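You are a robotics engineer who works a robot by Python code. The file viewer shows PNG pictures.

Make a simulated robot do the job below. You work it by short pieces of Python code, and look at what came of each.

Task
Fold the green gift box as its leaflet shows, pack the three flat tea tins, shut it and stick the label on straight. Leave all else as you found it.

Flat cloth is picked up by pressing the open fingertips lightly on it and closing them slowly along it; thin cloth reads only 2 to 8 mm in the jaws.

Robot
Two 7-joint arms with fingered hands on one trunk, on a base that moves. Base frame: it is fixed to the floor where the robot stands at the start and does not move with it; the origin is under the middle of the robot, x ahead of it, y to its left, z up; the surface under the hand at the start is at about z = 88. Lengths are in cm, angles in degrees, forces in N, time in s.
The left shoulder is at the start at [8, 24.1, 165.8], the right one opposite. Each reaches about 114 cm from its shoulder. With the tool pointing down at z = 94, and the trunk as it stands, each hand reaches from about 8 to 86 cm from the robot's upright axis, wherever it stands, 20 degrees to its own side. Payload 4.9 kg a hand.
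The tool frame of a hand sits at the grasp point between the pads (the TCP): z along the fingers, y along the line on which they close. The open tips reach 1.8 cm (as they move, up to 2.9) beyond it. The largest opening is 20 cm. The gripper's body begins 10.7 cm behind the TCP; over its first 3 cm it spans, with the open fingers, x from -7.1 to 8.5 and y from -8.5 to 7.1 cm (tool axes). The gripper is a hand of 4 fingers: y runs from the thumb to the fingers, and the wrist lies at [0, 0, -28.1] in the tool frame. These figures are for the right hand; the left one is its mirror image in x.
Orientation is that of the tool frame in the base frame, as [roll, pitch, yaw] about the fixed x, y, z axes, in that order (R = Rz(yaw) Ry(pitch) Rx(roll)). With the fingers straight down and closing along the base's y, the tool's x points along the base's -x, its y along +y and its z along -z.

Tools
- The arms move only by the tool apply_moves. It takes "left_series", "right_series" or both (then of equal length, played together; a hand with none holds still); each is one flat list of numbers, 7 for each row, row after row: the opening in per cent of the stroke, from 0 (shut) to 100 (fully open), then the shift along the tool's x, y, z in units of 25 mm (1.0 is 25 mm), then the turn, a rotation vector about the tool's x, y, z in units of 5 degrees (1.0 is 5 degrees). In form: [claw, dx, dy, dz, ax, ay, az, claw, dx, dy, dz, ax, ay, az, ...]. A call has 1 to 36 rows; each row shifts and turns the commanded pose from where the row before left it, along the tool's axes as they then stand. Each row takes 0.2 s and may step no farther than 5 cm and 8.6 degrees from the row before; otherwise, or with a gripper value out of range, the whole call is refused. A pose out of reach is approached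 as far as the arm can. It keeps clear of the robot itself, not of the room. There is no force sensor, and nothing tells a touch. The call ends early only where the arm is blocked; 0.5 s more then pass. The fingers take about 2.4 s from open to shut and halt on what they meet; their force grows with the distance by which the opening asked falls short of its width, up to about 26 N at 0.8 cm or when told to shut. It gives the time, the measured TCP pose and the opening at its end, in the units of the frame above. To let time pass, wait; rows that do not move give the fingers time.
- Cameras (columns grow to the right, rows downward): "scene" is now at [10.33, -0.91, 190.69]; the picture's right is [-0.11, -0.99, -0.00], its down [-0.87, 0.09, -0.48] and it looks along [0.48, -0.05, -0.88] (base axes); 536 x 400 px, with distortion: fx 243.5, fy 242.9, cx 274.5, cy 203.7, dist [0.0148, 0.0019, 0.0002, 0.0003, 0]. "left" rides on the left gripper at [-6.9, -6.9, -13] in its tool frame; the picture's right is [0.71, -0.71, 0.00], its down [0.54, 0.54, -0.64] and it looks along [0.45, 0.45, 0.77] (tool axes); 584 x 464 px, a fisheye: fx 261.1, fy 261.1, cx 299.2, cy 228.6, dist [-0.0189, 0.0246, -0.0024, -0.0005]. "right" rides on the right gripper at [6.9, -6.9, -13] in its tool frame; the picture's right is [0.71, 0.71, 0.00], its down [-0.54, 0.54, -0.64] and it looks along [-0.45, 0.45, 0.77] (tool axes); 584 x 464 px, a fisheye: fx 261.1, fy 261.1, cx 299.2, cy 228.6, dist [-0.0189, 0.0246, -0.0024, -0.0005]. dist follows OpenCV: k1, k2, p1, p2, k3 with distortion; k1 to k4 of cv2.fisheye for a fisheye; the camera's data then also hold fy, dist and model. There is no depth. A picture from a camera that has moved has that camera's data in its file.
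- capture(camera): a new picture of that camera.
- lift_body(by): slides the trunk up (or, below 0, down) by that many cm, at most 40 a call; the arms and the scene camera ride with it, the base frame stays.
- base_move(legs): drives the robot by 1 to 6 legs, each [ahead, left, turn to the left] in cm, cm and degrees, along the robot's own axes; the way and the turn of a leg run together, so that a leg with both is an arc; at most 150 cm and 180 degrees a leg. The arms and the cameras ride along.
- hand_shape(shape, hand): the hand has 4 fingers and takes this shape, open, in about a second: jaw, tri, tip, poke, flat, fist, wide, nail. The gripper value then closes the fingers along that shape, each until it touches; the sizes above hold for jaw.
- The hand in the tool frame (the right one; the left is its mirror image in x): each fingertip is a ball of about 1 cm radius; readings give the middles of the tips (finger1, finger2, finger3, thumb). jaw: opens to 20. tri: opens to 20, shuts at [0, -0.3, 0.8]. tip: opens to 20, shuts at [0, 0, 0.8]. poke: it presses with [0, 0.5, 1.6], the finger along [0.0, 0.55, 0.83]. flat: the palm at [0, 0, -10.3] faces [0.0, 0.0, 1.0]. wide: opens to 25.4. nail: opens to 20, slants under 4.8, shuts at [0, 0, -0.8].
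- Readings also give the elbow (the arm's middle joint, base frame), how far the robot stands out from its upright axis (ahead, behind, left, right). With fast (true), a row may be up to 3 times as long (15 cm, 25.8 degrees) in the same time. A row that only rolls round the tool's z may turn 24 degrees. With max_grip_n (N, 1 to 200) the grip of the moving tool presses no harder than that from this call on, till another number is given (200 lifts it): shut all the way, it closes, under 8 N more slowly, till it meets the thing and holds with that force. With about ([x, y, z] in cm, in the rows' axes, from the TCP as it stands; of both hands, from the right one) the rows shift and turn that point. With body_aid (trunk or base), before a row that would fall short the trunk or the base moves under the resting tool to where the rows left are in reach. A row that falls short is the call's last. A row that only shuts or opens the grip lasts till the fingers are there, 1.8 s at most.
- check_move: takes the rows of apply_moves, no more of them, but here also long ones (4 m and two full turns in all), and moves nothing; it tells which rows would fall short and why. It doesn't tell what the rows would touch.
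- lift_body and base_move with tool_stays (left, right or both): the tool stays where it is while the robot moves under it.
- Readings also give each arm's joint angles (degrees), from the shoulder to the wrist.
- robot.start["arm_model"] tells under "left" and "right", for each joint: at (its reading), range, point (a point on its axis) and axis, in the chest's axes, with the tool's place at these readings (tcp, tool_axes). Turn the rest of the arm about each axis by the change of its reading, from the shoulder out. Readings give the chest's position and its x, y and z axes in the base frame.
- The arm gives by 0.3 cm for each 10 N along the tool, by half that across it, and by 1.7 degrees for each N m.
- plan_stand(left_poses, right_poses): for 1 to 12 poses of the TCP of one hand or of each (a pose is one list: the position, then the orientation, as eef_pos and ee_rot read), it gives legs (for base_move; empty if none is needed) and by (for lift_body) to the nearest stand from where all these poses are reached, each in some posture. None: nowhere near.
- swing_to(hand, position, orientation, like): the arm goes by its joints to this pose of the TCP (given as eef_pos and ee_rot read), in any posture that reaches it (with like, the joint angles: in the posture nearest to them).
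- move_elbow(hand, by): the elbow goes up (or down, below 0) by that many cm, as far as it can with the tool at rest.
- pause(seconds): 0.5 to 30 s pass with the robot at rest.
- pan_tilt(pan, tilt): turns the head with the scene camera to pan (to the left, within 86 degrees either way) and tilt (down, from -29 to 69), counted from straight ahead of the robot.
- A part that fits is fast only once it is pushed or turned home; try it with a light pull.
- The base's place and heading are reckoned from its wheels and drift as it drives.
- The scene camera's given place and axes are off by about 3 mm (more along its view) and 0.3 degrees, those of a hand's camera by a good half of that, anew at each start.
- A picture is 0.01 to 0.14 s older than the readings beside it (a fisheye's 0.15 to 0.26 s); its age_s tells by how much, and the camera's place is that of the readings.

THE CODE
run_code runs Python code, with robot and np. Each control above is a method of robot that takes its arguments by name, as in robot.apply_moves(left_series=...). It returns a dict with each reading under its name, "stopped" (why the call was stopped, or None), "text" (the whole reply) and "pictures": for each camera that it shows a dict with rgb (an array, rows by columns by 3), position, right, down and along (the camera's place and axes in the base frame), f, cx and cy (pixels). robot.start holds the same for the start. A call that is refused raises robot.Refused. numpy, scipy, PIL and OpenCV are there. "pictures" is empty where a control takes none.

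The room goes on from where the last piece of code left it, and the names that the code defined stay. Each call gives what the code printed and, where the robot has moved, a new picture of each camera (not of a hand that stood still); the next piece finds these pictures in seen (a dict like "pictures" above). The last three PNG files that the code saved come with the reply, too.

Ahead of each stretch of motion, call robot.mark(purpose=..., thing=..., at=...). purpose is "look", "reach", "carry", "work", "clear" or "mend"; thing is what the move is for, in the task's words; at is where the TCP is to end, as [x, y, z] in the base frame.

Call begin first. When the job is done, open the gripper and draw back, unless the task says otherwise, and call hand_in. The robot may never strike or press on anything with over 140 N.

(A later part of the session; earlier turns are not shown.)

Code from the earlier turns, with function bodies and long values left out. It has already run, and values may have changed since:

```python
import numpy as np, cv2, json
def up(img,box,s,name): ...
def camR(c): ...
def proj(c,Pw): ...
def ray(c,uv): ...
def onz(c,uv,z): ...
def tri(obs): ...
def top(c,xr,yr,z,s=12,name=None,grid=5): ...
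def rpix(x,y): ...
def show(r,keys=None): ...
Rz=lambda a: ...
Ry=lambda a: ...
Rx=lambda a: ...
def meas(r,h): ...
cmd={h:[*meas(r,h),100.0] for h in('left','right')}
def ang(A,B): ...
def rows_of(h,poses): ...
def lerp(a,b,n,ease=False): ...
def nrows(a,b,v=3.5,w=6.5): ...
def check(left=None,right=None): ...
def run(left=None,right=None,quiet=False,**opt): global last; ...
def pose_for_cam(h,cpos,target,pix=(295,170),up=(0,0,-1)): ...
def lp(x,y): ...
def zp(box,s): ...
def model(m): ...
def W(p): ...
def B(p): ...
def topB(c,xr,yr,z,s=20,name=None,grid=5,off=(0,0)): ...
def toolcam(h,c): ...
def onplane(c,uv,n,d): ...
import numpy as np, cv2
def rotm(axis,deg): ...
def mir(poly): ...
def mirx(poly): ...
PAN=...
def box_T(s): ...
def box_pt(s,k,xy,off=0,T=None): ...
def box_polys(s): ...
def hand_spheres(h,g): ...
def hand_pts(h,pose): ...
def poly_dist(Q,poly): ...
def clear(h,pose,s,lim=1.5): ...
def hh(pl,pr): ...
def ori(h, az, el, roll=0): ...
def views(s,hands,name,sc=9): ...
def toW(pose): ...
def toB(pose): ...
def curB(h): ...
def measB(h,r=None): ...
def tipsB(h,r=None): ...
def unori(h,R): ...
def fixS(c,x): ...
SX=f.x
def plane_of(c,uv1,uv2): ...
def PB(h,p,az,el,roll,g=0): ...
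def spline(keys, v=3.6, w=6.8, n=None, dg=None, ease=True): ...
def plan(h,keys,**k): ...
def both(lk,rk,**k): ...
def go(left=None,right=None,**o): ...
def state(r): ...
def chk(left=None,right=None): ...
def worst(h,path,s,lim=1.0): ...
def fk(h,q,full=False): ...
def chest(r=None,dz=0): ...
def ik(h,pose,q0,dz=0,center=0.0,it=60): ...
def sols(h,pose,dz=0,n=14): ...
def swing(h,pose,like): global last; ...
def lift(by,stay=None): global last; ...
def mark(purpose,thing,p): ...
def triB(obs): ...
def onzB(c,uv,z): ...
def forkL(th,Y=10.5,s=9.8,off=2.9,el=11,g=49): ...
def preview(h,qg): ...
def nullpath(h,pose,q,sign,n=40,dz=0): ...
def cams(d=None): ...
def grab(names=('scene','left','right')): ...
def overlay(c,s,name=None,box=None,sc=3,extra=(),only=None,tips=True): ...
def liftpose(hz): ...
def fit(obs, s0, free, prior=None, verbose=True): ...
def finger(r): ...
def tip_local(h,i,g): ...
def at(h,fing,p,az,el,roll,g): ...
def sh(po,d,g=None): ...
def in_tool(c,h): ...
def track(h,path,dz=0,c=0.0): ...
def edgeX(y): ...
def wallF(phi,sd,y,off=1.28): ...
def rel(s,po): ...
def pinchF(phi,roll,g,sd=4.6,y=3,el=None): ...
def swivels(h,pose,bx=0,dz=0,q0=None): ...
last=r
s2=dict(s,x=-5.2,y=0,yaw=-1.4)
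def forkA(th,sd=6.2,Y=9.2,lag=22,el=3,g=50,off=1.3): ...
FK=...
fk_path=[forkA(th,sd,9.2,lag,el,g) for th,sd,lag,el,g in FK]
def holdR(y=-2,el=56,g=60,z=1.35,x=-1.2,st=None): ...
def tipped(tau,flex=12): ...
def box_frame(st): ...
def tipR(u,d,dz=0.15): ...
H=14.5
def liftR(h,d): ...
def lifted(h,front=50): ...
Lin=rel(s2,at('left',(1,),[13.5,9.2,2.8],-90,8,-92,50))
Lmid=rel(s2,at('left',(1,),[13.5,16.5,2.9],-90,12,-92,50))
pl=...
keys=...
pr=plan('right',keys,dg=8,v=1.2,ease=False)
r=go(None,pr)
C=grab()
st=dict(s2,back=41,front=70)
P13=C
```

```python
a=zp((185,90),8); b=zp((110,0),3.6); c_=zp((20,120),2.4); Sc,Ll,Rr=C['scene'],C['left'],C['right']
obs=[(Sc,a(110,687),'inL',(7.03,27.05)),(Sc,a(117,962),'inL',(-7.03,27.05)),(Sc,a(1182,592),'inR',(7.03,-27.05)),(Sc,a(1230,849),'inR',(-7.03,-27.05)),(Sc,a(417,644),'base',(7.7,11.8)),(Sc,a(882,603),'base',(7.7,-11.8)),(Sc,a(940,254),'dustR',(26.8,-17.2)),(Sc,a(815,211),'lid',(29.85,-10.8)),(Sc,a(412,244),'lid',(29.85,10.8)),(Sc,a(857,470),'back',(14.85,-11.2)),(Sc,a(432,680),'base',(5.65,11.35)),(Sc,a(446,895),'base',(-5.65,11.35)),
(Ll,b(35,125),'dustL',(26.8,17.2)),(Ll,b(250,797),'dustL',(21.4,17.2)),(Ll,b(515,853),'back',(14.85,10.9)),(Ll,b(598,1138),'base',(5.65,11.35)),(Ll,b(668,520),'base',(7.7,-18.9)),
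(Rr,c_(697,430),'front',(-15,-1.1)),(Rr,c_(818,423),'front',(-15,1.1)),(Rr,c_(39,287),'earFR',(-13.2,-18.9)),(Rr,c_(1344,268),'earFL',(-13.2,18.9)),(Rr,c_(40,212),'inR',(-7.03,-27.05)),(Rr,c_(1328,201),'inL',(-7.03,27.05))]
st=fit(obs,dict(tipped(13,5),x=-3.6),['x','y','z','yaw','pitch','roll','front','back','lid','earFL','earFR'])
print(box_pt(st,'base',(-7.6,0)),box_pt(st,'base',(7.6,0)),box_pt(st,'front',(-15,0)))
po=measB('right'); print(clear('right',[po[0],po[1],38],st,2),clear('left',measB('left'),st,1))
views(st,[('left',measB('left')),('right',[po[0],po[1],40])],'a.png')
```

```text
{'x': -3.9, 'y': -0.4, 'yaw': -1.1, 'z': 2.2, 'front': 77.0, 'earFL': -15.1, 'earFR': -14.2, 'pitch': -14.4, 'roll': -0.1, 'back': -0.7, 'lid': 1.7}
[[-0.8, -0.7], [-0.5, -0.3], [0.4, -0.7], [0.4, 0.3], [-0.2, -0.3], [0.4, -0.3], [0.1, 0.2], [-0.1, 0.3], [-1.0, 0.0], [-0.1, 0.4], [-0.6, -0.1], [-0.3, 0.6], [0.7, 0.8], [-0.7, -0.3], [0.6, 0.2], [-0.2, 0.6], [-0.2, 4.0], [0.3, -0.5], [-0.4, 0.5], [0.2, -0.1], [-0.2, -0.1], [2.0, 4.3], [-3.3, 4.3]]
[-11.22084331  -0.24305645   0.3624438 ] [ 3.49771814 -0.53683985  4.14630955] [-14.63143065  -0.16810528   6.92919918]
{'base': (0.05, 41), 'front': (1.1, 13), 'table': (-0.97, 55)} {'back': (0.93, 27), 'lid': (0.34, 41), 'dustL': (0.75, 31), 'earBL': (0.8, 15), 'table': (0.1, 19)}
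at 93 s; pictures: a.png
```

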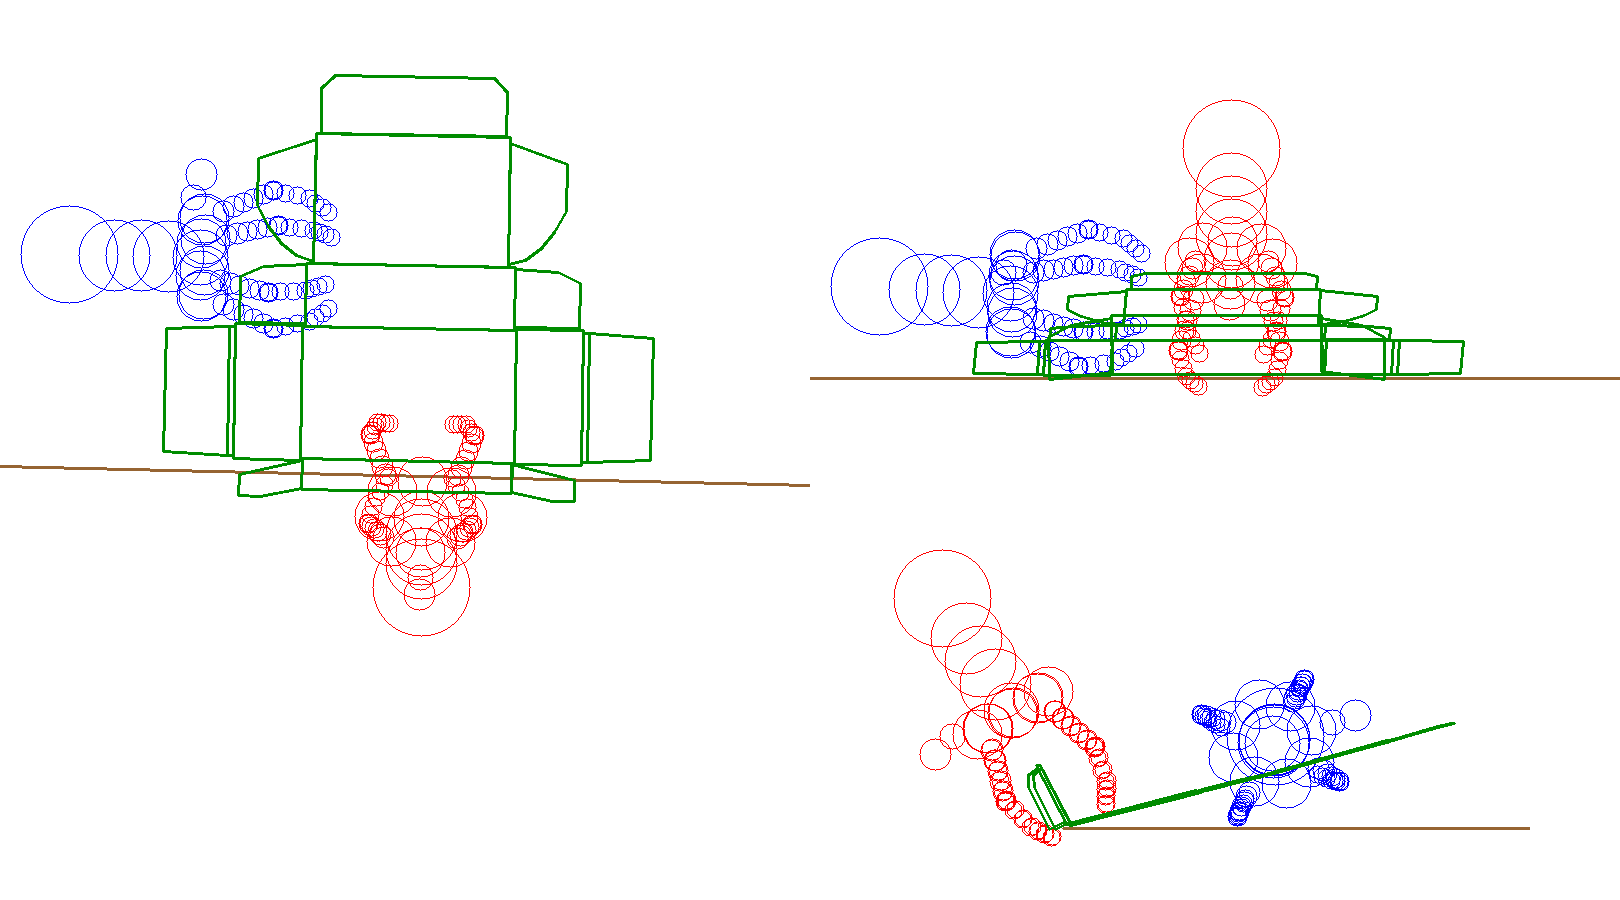

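```python
def nowtips(h):
    t=robot.check_move(**{h+'_series':[cmd[h][2],0,0,0,0,0,0]})['text']
    i=t.index('[['); return B(np.array(json.loads(t[i:t.index(']]')+2]))).round(2)
print(nowtips('right')); print(nowtips('left'))
print(robot.capture(camera='scene')['pictures']['scene']['position'],P13['scene']['position'])
```

```text
[[-13.72   2.14  -1.1 ]
 [ -7.72   1.45   2.8 ]
 [ -7.87  -4.88   2.7 ]
 [-13.64  -5.38  -1.1 ]]
[[16.12  8.49  6.2 ]
 [ 8.06  8.74  3.4 ]
 [ 5.22  8.48 11.4 ]
 [13.26  8.14 14.2 ]]
[ 14.6   -8.72 170.61] [ 15.33857311  -8.66404767 170.6561537 ]
at 93 s; pictures: scene, right
```

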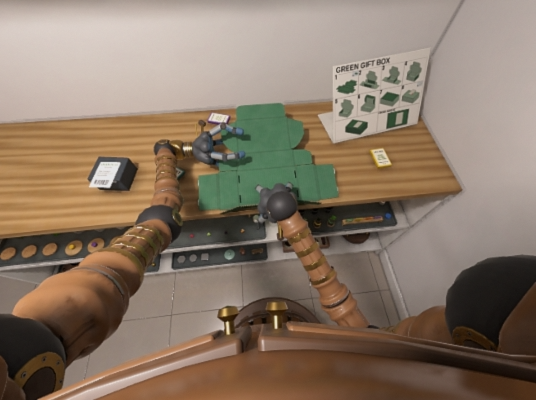

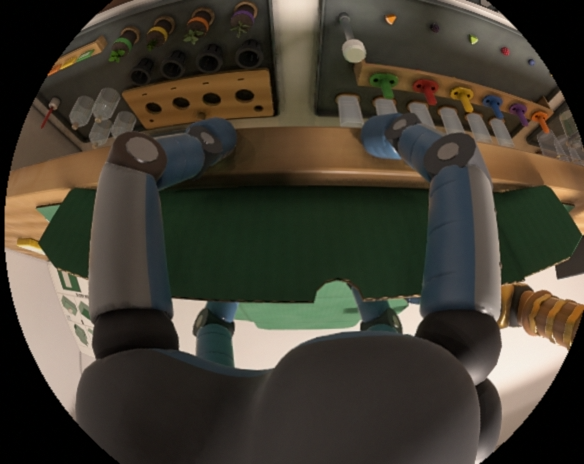

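```python
p0=curB('right'); 
pr=[sh(p0,[-0.6,0,0.2],45),sh(p0,[-0.8,0,0.2],55),sh(p0,[-0.8,0,0.2],64)]
mark('mend','green gift box: hold the base down',pr[-1][0])
r=go(None,pr); print(tipsB('right'),r['right_fingertips'])
```

```text
t 94.3 stopped None chest z 145.69
left [10.73  9.26  8.99] [-91.5   3.2 -70.7] gap 9.92 err [-0.1  -0.07 -0.  ] 0.3 elbow [-27.  30.  24.] q [0.5, 37.3, 18.4, 40.3, 72.4, -101.8, 100.9]
right [-11.67  -1.62   1.92] [   0.3   57.4 -178.5] gap 12.79 err [-0.34  0.18  0.21] 1.1 elbow [-63. -19.  13.] q [-18.2, -10.2, -10.0, 123.7, -15.6, -83.7, -19.9]
[[-15.57   3.76  -1.47]
 [ -6.84   3.44   4.04]
 [ -6.99  -6.9    4.02]
 [-15.72  -6.74  -1.62]] [[7.42, 0.03, 0.77], [0.04, 7.26, 0.84], [-7.32, 0.0, 0.74], [-0.01, -7.39, 0.78]]
at 94 s; pictures: scene, right
```

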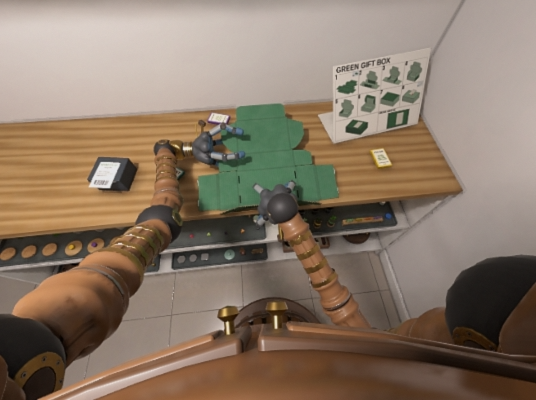

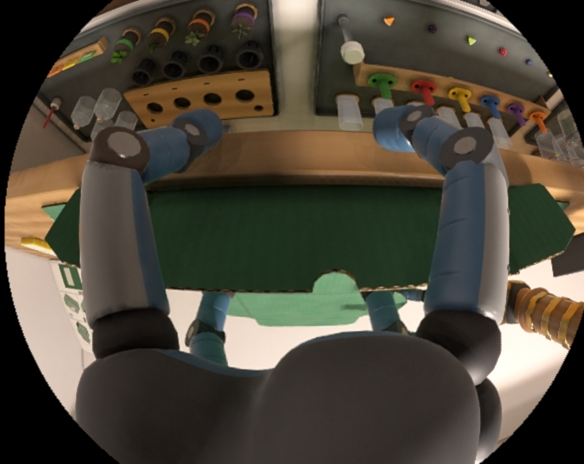

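```python
import inspect
cams=grab()
print(cams.keys())
print(s2)
print(FK)
print(measB('left'),measB('right'))
print(curB('left'),curB('right'))
print(PAN.keys())
```

```text
dict_keys(['scene', 'left', 'right'])
{'x': -4.9, 'y': 0, 'yaw': -1.4, 'z': 0.08, 'front': 77, 'earFL': -16, 'earFR': -16}
[(43, 6.4, 24, 3, 50), (52, 6.3, 24, 3, 46), (62, 6.3, 24, 3, 41), (72, 6.3, 24, 4, 37), (82, 6.3, 24, 5, 33), (92, 6.3, 24, 6, 29), (102, 6.3, 24, 7, 26), (111, 6.3, 24, 9, 23), (119, 6.3, 25, 11, 21), (126, 6.3, 26, 13, 19), (132, 6.3, 27, 15, 18), (137, 6.3, 28, 17, 17), (141, 6.3, 29, 18, 17)]
[array([10.72681323,  9.25505148,  8.99      ]), array([[-9.01077021e-01, -4.32850223e-01, -2.64742538e-02],
       [ 3.49608767e-17,  6.10485395e-02, -9.98134798e-01],
       [ 4.33659085e-01, -8.99396331e-01, -5.50094362e-02]]), 49.6] [array([-11.66783983,  -1.61839849,   1.92      ]), array([[-0.58431506,  0.60650559,  0.53919095],
       [ 0.72156901,  0.69233518,  0.00318716],
       [-0.37136784,  0.39092579, -0.84217751]]), 63.949999999999996]
[array([10.83017209,  9.32780058,  8.99127214]), array([[-8.99086284e-01, -4.37091017e-01, -2.43986947e-02],
       [-9.76228302e-04,  5.77355661e-02, -9.98331434e-01],
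       [ 4.37770374e-01, -8.97562280e-01, -5.23359562e-02]]), 50.0] [array([-11.32995602,  -1.80311567,   1.71      ]), array([[-5.91372851e-01,  6.13062592e-01,  5.23862969e-01],
       [ 7.19949092e-01,  6.94026676e-01,  5.27913811e-04],
       [-3.63251230e-01,  3.77466862e-01, -8.51802390e-01]]), 64]
dict_keys(['base', 'front', 'back', 'lid', 'tuck', 'dustL', 'dustR', 'earBL', 'earBR', 'earFL', 'earFR', 'sideL', 'sideR', 'rimL', 'rimR', 'inL', 'inR'])
at 94 s; pictures: none, as the robot has not moved
```

```python
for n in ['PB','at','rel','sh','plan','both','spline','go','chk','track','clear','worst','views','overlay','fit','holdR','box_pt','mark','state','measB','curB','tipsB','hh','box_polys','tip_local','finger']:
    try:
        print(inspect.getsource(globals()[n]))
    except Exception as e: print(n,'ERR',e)
from PIL import Image
for k in cams: Image.fromarray(cams[k]['rgb']).resize((cams[k]['rgb'].shape[1]*2,cams[k]['rgb'].shape[0]*2),Image.LANCZOS).save(f'/tmp/{k}.png')
```

```text
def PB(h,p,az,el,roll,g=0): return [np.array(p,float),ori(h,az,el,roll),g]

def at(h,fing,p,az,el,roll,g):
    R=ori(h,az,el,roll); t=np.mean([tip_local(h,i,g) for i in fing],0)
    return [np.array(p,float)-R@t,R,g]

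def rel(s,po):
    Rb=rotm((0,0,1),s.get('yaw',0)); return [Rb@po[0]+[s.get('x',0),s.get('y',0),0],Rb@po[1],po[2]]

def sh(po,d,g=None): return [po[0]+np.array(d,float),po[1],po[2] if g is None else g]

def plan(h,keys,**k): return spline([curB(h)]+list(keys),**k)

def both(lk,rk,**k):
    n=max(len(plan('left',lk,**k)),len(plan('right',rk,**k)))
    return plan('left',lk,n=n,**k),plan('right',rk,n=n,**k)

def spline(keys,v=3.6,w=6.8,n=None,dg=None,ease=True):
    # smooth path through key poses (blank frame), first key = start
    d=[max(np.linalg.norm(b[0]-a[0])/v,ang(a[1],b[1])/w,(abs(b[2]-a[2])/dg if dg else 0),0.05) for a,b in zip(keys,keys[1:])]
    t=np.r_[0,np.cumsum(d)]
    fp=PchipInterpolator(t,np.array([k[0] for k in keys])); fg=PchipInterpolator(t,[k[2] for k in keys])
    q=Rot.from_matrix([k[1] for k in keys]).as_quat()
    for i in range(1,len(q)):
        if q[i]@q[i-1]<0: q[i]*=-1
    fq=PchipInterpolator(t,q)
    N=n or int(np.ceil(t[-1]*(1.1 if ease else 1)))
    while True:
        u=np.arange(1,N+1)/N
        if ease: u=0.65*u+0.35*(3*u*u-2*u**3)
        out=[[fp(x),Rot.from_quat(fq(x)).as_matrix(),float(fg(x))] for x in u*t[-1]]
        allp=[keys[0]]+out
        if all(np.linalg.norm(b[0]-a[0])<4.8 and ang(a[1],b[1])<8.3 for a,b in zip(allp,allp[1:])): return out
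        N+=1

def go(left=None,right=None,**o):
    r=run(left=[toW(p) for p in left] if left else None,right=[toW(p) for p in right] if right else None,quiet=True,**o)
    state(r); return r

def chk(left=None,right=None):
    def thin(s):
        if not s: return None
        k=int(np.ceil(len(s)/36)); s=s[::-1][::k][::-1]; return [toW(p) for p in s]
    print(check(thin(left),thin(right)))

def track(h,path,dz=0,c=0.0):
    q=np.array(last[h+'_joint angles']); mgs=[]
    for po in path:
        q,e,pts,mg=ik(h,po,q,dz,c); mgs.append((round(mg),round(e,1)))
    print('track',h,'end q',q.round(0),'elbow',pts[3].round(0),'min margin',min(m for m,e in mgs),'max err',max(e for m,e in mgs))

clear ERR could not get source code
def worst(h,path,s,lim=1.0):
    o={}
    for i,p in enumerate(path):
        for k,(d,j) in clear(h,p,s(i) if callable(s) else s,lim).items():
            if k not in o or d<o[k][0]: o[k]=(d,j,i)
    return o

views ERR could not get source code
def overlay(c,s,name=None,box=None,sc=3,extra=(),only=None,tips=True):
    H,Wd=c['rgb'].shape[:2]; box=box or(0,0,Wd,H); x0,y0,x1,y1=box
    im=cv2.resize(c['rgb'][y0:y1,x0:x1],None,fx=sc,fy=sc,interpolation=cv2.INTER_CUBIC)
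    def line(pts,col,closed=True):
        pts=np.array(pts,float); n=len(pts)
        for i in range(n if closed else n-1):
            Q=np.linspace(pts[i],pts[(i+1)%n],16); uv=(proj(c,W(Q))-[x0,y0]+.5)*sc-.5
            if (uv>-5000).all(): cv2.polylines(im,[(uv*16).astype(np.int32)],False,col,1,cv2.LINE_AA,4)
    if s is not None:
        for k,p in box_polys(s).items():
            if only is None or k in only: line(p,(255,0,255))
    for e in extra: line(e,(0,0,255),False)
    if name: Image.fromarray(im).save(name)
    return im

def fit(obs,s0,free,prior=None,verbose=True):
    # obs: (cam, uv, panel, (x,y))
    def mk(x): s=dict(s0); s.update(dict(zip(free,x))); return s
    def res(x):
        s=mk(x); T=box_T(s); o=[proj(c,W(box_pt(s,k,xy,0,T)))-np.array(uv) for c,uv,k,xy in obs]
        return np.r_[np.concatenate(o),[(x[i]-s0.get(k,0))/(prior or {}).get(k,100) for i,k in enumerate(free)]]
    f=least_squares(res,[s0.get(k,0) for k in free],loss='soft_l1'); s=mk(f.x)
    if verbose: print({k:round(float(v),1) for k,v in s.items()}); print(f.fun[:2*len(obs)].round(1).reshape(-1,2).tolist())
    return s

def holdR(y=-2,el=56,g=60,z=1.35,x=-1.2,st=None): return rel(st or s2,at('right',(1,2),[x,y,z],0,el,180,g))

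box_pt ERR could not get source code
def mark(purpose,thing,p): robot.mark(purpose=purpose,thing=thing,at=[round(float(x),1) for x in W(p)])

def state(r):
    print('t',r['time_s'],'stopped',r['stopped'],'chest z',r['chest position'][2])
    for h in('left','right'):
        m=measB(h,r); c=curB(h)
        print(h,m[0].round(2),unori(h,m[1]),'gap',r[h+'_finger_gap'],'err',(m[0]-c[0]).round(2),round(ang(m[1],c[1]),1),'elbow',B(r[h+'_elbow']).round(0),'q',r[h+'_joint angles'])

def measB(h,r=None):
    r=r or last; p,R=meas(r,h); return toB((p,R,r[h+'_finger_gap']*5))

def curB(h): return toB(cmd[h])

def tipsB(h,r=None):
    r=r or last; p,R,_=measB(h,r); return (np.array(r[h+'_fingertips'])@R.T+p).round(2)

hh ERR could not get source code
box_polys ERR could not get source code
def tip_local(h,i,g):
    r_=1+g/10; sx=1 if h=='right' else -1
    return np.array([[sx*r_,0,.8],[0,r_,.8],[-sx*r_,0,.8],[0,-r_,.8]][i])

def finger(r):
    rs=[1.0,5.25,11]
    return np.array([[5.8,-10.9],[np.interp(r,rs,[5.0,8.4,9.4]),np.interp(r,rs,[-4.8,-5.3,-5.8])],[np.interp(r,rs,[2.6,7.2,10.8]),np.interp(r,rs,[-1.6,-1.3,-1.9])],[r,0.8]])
at 94 s; pictures: scene.png, left.png, right.png
```

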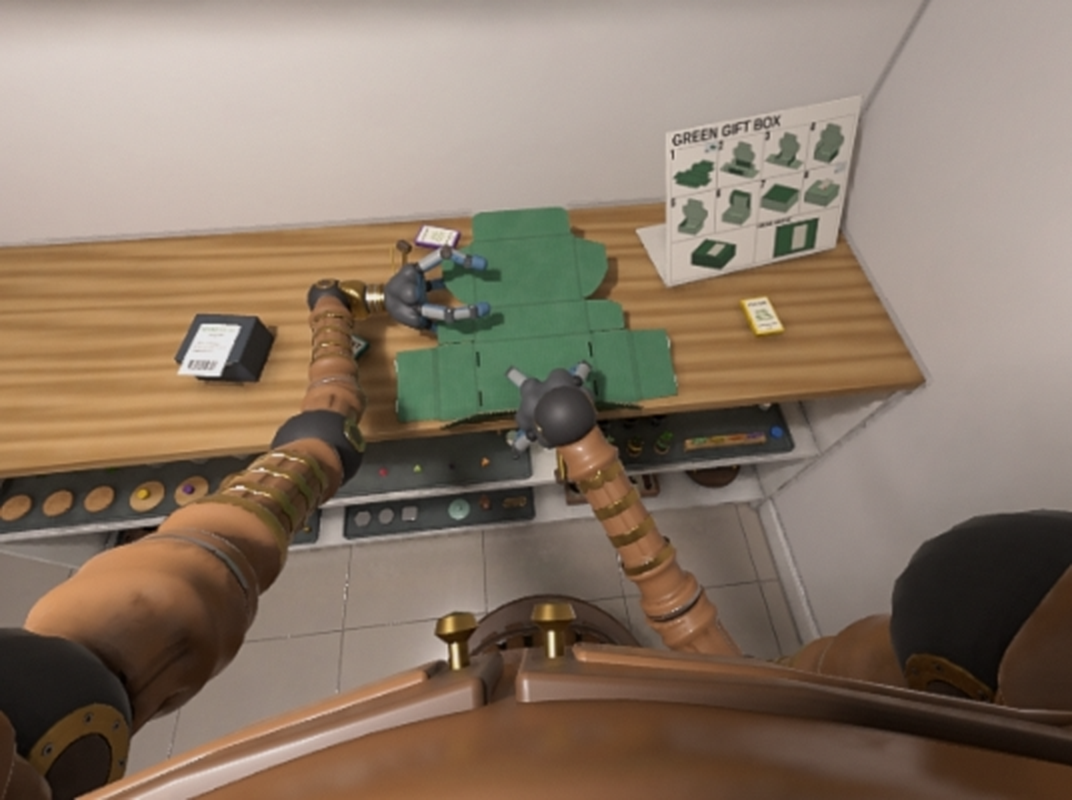

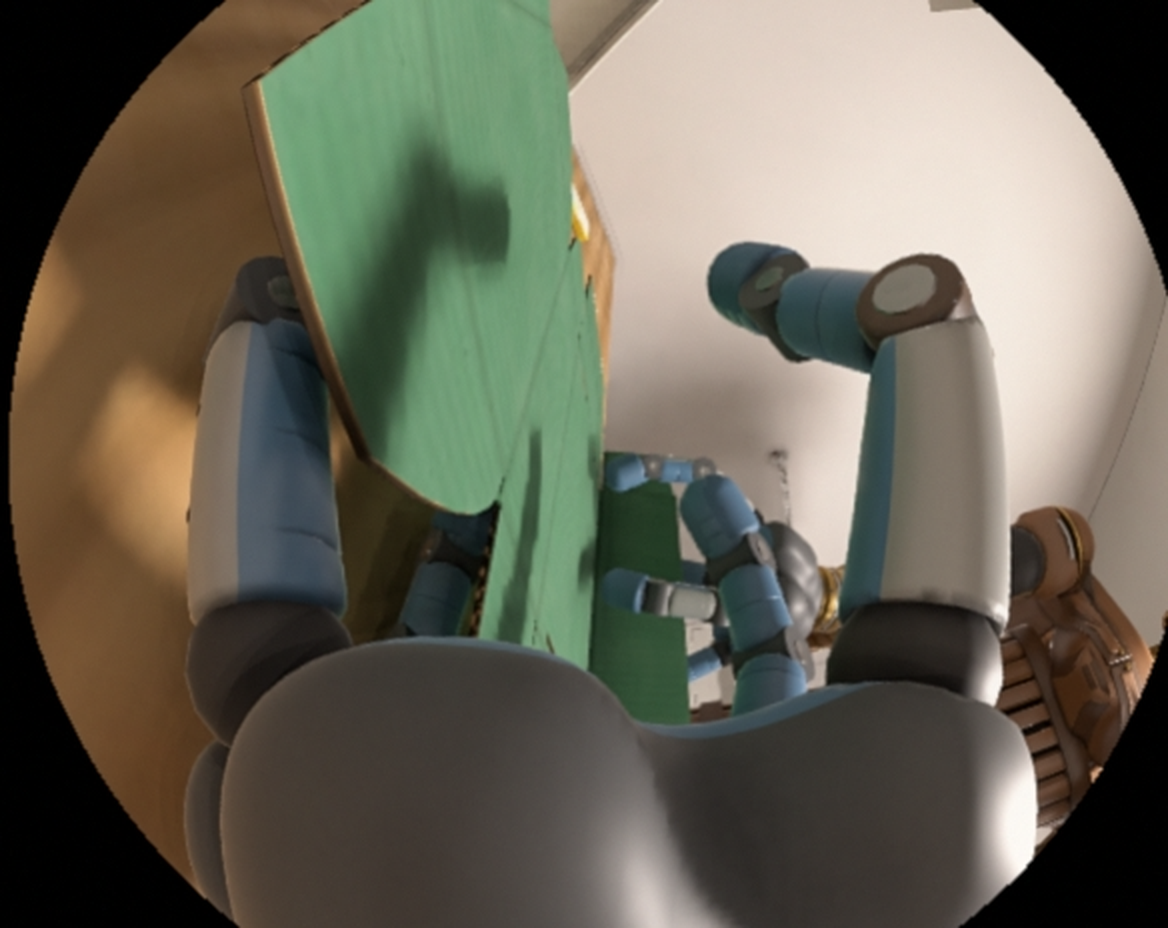

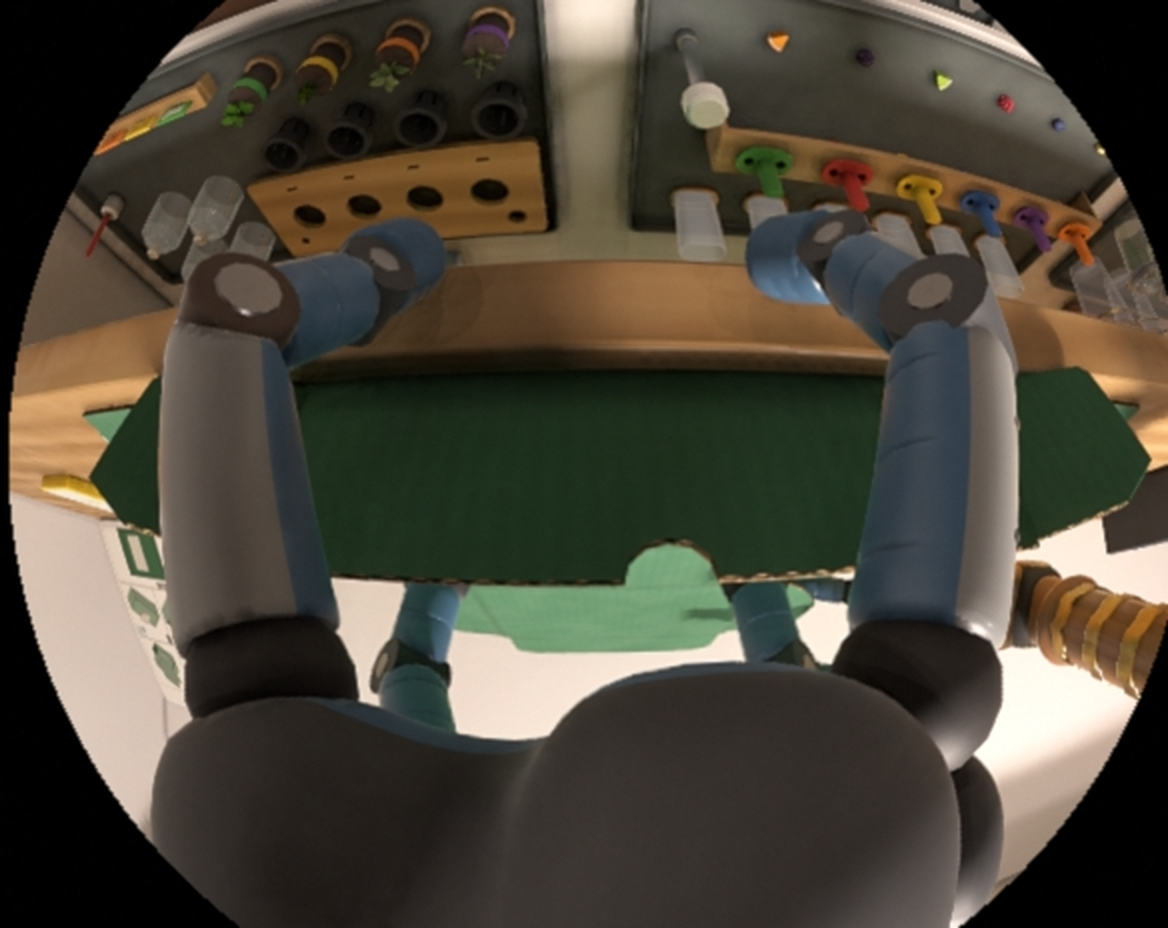

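```python
m=meas(last,'right'); 
print(type(cmd['right']),cmd['right'])
s3=dict(s2); s3.update(x=-3.7,y=-0.4,yaw=-1.1,back=43)
p_hold=at('right',(1,2),[-5.5,-1.8,0.5],-0.5,57,180,64)
print(p_hold[0],[ (p_hold[1]@tip_local('right',i,64)+p_hold[0]).round(1) for i in range(4)])
print(clear('right',p_hold,s3,2))
print(clear('left',measB('left'),s3,2))
print(tipsB('left'),tipsB('right'))
views(s3,[('right',p_hold),('left',measB('left'))],'/tmp/v.png')
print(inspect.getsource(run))
```

```text
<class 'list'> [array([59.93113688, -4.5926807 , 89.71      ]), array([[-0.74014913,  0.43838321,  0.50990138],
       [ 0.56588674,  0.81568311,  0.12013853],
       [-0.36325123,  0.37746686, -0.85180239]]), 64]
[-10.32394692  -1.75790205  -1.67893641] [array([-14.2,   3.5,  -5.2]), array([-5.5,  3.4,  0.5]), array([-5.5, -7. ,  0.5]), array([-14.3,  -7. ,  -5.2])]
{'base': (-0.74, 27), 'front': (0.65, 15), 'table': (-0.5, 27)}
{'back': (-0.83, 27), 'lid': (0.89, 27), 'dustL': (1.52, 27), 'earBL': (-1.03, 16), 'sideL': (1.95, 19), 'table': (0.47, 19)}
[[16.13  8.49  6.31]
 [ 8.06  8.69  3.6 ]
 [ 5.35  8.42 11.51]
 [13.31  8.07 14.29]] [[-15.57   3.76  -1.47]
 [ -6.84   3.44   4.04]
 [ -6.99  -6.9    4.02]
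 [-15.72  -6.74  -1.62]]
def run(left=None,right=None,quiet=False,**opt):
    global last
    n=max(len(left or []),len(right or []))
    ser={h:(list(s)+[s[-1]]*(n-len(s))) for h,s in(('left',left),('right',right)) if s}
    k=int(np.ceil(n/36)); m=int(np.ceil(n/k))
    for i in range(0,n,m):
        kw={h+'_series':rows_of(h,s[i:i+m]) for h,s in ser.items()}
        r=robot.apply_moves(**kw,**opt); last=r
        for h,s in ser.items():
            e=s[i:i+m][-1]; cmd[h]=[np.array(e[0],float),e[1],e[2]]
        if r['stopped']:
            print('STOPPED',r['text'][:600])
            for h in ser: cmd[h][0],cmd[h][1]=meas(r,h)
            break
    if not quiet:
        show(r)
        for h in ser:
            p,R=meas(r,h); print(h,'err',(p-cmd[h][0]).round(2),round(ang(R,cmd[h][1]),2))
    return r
at 94 s; pictures: v.png
```

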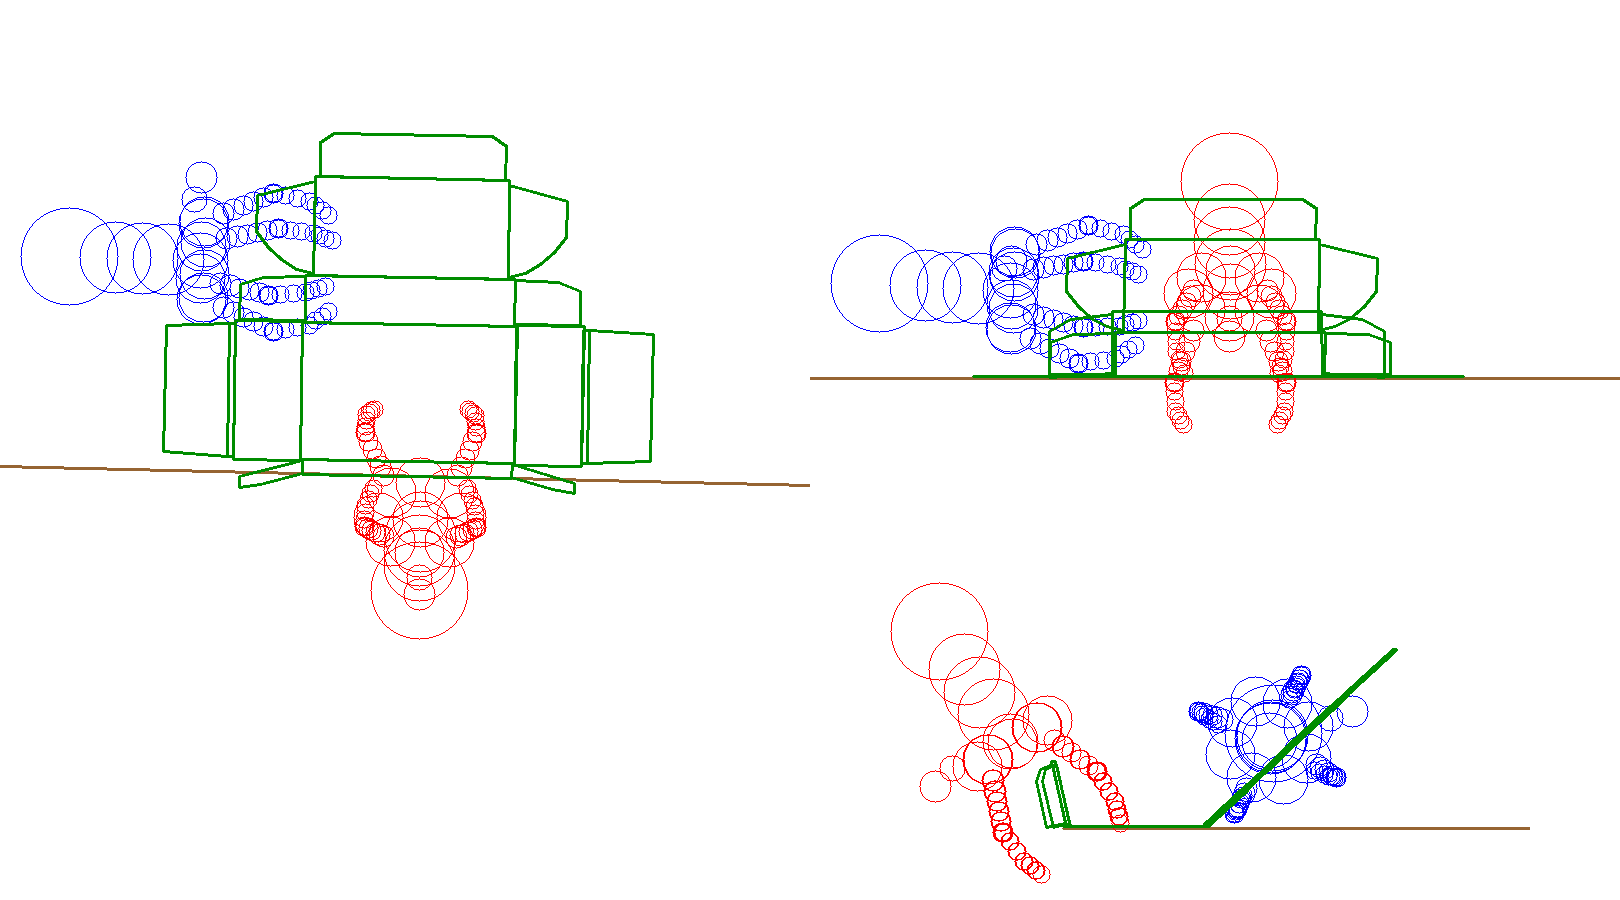

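```python
cmd['right'][0],cmd['right'][1]=meas(last,'right')
mid=at('right',(1,2),[-5.9,-1.8,2.6],-0.2,57,180,64)
pr=plan('right',[mid,p_hold],n=6)
mark('work','green gift box: press base flat, back wall up',p_hold[0])
r=go(right=pr)
print(tipsB('left'),tipsB('right'))
```

```text
t 96.0 stopped None chest z 145.84
left [10.5   9.27  8.88] [-91.3   3.4 -70. ] gap 10.09 err [-0.33 -0.06 -0.11] 1.0 elbow [-27.  30.  25.] q [0.7, 37.6, 18.3, 39.5, 72.2, -101.5, 99.9]
right [-10.39  -1.77  -0.64] [  -0.4   54.7 -179.7] gap 12.87 err [-0.07 -0.02  1.04] 2.3 elbow [-63. -19.  13.] q [-18.2, -10.8, -9.6, 119.5, -17.1, -76.7, -19.2]
[[15.91  8.51  6.35]
 [ 8.18  8.84  2.68]
 [ 5.1   8.4  11.33]
 [13.03  8.08 14.21]] [[-14.16   3.54  -4.27]
 [ -5.43   3.33   1.79]
 [ -5.65  -7.13   1.95]
 [-14.25  -6.96  -4.31]]
at 96 s; pictures: scene, right
```

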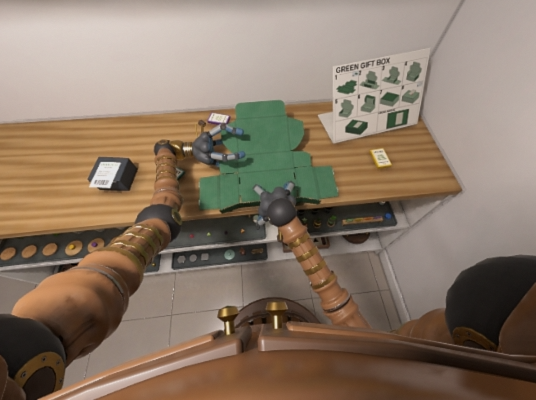

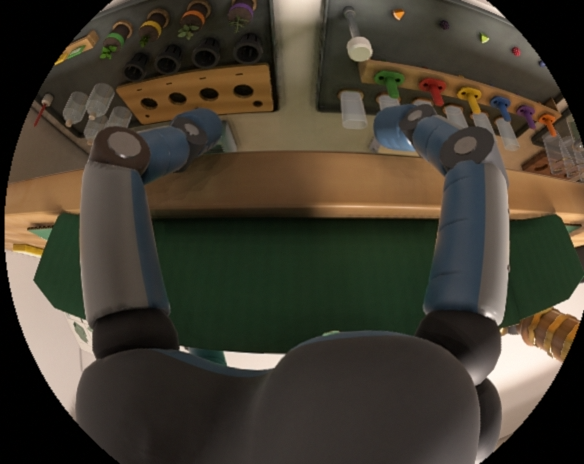

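```python
cams=grab()
s3=dict(s2); s3.update(x=-3.7,y=-0.4,yaw=-1.1,back=25,pitch=-5,z=0.75)
overlay(cams['scene'],s3,'/tmp/a.png',(180,85,360,235),7)
overlay(cams['left'],s3,'/tmp/b.png',None,2)
up(cams['scene']['rgb'],(180,85,360,235),7,'/tmp/c.png')
print({k:PAN[k] for k in ['base','back','lid','tuck','sideL','inL','earBL','dustL']})
```

```text
Traceback (most recent call last):
  File "code68", line 1, in <module>
    cams=grab()
  File "code25", line 7, in grab
    return cams({n:robot.capture(camera=n)['pictures'][n] for n in names})
TypeError: 'dict' object is not callable
at 96 s; pictures: none, as the robot has not moved
```

```python
import linecache
src={}
for k,v in linecache.cache.items():
    if k.startswith('code'):
        src[k]=''.join(v[2]) if len(v)>2 else ''
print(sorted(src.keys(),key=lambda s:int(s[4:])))
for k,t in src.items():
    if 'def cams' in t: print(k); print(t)
```

```text
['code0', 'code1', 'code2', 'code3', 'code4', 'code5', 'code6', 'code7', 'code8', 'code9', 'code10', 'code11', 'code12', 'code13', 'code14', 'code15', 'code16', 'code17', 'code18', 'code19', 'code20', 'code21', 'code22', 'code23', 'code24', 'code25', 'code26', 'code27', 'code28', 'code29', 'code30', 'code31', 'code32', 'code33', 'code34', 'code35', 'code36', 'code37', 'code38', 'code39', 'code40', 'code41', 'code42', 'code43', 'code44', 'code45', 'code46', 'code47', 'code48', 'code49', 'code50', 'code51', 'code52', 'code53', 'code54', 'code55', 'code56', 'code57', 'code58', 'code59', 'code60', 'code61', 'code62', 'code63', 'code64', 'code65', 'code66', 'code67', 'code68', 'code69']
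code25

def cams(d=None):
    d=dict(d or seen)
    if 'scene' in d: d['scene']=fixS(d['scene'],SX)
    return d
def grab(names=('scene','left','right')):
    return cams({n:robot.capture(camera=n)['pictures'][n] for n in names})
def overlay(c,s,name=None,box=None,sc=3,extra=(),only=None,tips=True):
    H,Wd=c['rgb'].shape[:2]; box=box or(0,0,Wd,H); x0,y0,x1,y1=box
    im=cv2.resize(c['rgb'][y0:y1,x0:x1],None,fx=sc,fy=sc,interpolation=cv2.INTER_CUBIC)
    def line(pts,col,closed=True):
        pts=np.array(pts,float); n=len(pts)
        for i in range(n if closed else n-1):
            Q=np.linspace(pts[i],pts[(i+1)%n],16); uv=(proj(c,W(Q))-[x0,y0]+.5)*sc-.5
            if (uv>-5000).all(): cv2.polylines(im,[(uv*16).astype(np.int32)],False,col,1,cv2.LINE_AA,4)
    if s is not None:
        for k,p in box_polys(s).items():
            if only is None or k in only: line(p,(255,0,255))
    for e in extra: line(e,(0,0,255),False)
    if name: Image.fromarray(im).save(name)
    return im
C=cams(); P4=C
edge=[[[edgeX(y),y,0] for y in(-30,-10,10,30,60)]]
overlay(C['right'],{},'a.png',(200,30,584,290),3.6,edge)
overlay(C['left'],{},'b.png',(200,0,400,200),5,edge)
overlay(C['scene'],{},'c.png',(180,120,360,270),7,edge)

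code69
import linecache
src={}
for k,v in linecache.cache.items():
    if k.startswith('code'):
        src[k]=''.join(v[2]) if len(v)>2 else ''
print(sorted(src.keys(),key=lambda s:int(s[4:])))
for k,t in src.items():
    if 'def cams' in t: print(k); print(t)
at 96 s; pictures: none, as the robot has not moved
```

```python
def cams(d=None):
    d=dict(d or seen)
    if 'scene' in d: d['scene']=fixS(d['scene'],SX)
    return d
C=grab()
s3=dict(s2); s3.update(x=-3.7,y=-0.4,yaw=-1.1,back=25,pitch=-5,z=0.75)
overlay(C['scene'],s3,'/tmp/a.png',(180,85,360,235),7)
overlay(C['left'],s3,'/tmp/b.png',None,2)
up(C['scene']['rgb'],(180,85,360,235),7,'/tmp/c.png')
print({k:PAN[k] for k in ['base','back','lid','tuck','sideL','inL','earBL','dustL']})
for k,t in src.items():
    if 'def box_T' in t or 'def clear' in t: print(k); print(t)
```

```text
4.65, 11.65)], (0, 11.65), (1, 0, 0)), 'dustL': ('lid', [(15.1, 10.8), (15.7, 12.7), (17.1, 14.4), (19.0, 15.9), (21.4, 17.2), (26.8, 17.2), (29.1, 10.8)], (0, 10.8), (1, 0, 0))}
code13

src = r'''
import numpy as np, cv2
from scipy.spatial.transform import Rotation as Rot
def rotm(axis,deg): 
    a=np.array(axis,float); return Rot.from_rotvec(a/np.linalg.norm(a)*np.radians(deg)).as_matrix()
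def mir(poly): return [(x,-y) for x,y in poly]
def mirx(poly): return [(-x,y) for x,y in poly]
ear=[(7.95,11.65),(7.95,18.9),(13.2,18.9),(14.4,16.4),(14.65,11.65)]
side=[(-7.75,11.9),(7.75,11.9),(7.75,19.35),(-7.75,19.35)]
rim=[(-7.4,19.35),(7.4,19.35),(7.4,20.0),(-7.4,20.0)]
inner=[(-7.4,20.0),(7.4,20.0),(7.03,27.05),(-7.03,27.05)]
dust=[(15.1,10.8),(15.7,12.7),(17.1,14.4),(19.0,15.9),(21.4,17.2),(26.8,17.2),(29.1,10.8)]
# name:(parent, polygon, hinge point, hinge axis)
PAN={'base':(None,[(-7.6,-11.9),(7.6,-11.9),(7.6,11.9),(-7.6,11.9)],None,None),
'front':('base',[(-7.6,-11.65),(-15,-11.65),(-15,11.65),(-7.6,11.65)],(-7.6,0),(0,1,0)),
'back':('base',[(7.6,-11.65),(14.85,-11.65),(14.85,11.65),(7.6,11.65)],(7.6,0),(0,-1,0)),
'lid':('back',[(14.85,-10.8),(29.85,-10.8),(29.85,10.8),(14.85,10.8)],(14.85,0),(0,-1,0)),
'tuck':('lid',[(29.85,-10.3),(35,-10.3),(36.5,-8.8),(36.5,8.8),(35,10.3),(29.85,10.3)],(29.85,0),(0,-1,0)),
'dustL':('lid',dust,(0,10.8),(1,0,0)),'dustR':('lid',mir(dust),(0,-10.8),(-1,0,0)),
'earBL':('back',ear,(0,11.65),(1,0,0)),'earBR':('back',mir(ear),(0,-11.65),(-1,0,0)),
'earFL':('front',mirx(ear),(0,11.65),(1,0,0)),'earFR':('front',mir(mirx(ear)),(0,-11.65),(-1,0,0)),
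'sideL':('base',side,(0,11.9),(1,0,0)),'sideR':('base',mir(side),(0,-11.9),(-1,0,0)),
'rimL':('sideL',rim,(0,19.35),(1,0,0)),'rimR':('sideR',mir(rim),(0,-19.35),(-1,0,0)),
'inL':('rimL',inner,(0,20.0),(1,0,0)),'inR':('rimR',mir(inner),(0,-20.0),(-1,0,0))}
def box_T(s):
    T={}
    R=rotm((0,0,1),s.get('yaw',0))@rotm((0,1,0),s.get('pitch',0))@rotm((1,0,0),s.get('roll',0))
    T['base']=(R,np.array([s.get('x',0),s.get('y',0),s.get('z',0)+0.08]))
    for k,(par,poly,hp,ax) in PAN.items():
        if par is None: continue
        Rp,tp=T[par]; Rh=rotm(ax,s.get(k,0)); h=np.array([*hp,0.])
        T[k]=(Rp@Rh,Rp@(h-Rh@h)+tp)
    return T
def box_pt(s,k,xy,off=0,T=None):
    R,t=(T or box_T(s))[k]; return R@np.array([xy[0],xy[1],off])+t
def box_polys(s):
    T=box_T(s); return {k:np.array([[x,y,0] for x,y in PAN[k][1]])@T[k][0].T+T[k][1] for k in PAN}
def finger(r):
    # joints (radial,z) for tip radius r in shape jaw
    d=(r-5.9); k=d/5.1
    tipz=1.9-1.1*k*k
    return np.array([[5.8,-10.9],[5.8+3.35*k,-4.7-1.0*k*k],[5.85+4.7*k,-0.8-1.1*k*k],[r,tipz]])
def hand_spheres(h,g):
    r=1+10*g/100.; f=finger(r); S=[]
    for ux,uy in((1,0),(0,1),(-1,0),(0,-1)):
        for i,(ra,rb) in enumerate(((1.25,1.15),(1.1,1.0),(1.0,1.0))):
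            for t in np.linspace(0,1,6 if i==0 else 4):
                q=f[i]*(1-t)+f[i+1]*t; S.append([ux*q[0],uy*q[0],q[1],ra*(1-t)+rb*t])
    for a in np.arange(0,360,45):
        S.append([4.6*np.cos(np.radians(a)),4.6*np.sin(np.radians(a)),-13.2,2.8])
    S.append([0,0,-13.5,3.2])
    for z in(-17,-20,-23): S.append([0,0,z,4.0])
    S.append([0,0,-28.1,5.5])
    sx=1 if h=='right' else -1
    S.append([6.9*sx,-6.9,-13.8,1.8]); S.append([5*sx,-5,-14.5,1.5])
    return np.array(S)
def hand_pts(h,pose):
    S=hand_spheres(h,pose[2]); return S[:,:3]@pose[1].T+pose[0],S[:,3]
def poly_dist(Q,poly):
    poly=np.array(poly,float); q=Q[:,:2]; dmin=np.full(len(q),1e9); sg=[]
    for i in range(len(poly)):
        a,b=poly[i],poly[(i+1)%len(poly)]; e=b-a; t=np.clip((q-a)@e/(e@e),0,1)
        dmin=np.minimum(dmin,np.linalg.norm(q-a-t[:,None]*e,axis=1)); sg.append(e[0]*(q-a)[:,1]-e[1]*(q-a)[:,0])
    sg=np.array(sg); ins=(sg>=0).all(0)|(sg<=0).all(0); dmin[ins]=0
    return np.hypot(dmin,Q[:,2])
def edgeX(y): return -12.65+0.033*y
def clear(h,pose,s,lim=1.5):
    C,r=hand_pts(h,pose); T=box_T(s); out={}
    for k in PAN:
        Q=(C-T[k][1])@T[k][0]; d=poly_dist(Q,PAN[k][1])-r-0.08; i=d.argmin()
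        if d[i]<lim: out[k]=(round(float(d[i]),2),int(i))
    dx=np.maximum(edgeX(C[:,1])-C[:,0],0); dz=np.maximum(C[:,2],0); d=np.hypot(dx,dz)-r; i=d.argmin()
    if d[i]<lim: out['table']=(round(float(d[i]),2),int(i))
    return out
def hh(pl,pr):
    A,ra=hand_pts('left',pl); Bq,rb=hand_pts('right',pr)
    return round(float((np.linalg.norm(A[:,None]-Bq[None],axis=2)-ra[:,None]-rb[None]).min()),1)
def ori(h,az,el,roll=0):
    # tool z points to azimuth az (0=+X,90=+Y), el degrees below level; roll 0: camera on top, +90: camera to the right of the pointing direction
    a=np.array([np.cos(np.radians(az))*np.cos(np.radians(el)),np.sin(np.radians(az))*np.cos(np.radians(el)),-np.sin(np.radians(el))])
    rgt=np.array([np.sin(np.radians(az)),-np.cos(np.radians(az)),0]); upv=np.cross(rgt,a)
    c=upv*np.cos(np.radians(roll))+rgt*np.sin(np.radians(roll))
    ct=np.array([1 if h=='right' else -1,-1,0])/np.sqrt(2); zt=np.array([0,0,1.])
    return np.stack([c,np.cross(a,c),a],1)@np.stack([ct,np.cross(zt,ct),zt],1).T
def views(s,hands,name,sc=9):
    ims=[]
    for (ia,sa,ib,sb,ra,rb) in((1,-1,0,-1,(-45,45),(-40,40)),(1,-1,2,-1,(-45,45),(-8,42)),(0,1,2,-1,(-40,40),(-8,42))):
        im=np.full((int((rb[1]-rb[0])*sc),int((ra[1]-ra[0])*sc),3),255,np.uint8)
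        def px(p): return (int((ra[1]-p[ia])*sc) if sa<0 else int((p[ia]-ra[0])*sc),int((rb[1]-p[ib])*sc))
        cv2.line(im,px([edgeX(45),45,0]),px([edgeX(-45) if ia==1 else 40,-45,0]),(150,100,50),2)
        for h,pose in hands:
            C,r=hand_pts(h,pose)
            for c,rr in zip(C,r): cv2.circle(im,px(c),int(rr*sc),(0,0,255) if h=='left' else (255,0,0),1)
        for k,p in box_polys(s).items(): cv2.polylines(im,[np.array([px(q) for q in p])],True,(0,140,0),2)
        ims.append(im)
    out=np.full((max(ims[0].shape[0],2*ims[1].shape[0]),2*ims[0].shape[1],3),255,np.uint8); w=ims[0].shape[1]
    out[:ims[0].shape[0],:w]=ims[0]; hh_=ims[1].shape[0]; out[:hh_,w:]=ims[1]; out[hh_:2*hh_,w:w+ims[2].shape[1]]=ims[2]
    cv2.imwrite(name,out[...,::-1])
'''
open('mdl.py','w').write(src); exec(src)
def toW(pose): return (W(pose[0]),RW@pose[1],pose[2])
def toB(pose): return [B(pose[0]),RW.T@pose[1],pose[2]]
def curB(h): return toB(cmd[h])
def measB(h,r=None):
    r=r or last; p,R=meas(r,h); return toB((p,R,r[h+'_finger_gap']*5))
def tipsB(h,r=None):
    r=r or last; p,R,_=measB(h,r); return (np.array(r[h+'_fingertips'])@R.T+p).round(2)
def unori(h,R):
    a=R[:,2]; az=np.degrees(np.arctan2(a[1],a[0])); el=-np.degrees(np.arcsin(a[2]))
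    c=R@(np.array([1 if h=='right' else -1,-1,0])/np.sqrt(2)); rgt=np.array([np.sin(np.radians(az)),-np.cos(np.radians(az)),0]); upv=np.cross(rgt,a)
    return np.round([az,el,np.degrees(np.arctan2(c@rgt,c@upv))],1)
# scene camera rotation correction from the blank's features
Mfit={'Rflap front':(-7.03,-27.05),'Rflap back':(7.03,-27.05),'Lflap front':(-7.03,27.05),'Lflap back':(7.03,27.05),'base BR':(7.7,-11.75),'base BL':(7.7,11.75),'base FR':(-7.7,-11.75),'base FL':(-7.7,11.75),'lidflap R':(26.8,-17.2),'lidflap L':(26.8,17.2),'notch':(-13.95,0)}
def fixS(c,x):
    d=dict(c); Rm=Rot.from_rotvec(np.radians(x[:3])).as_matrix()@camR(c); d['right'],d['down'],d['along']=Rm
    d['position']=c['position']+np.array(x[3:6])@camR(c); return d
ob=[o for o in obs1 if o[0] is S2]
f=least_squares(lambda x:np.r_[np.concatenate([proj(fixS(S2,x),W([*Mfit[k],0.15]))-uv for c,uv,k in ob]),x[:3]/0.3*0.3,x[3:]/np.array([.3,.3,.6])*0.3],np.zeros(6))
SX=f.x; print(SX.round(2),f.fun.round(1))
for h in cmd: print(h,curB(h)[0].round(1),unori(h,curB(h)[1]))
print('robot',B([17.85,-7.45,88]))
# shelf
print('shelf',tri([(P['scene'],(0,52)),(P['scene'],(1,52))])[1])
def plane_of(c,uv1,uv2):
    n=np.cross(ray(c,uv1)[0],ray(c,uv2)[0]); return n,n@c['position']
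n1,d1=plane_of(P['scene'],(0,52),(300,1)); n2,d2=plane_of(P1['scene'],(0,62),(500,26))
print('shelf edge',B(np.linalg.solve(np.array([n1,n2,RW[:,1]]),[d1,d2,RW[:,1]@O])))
at 96 s; pictures: a.png, b.png, c.png
```

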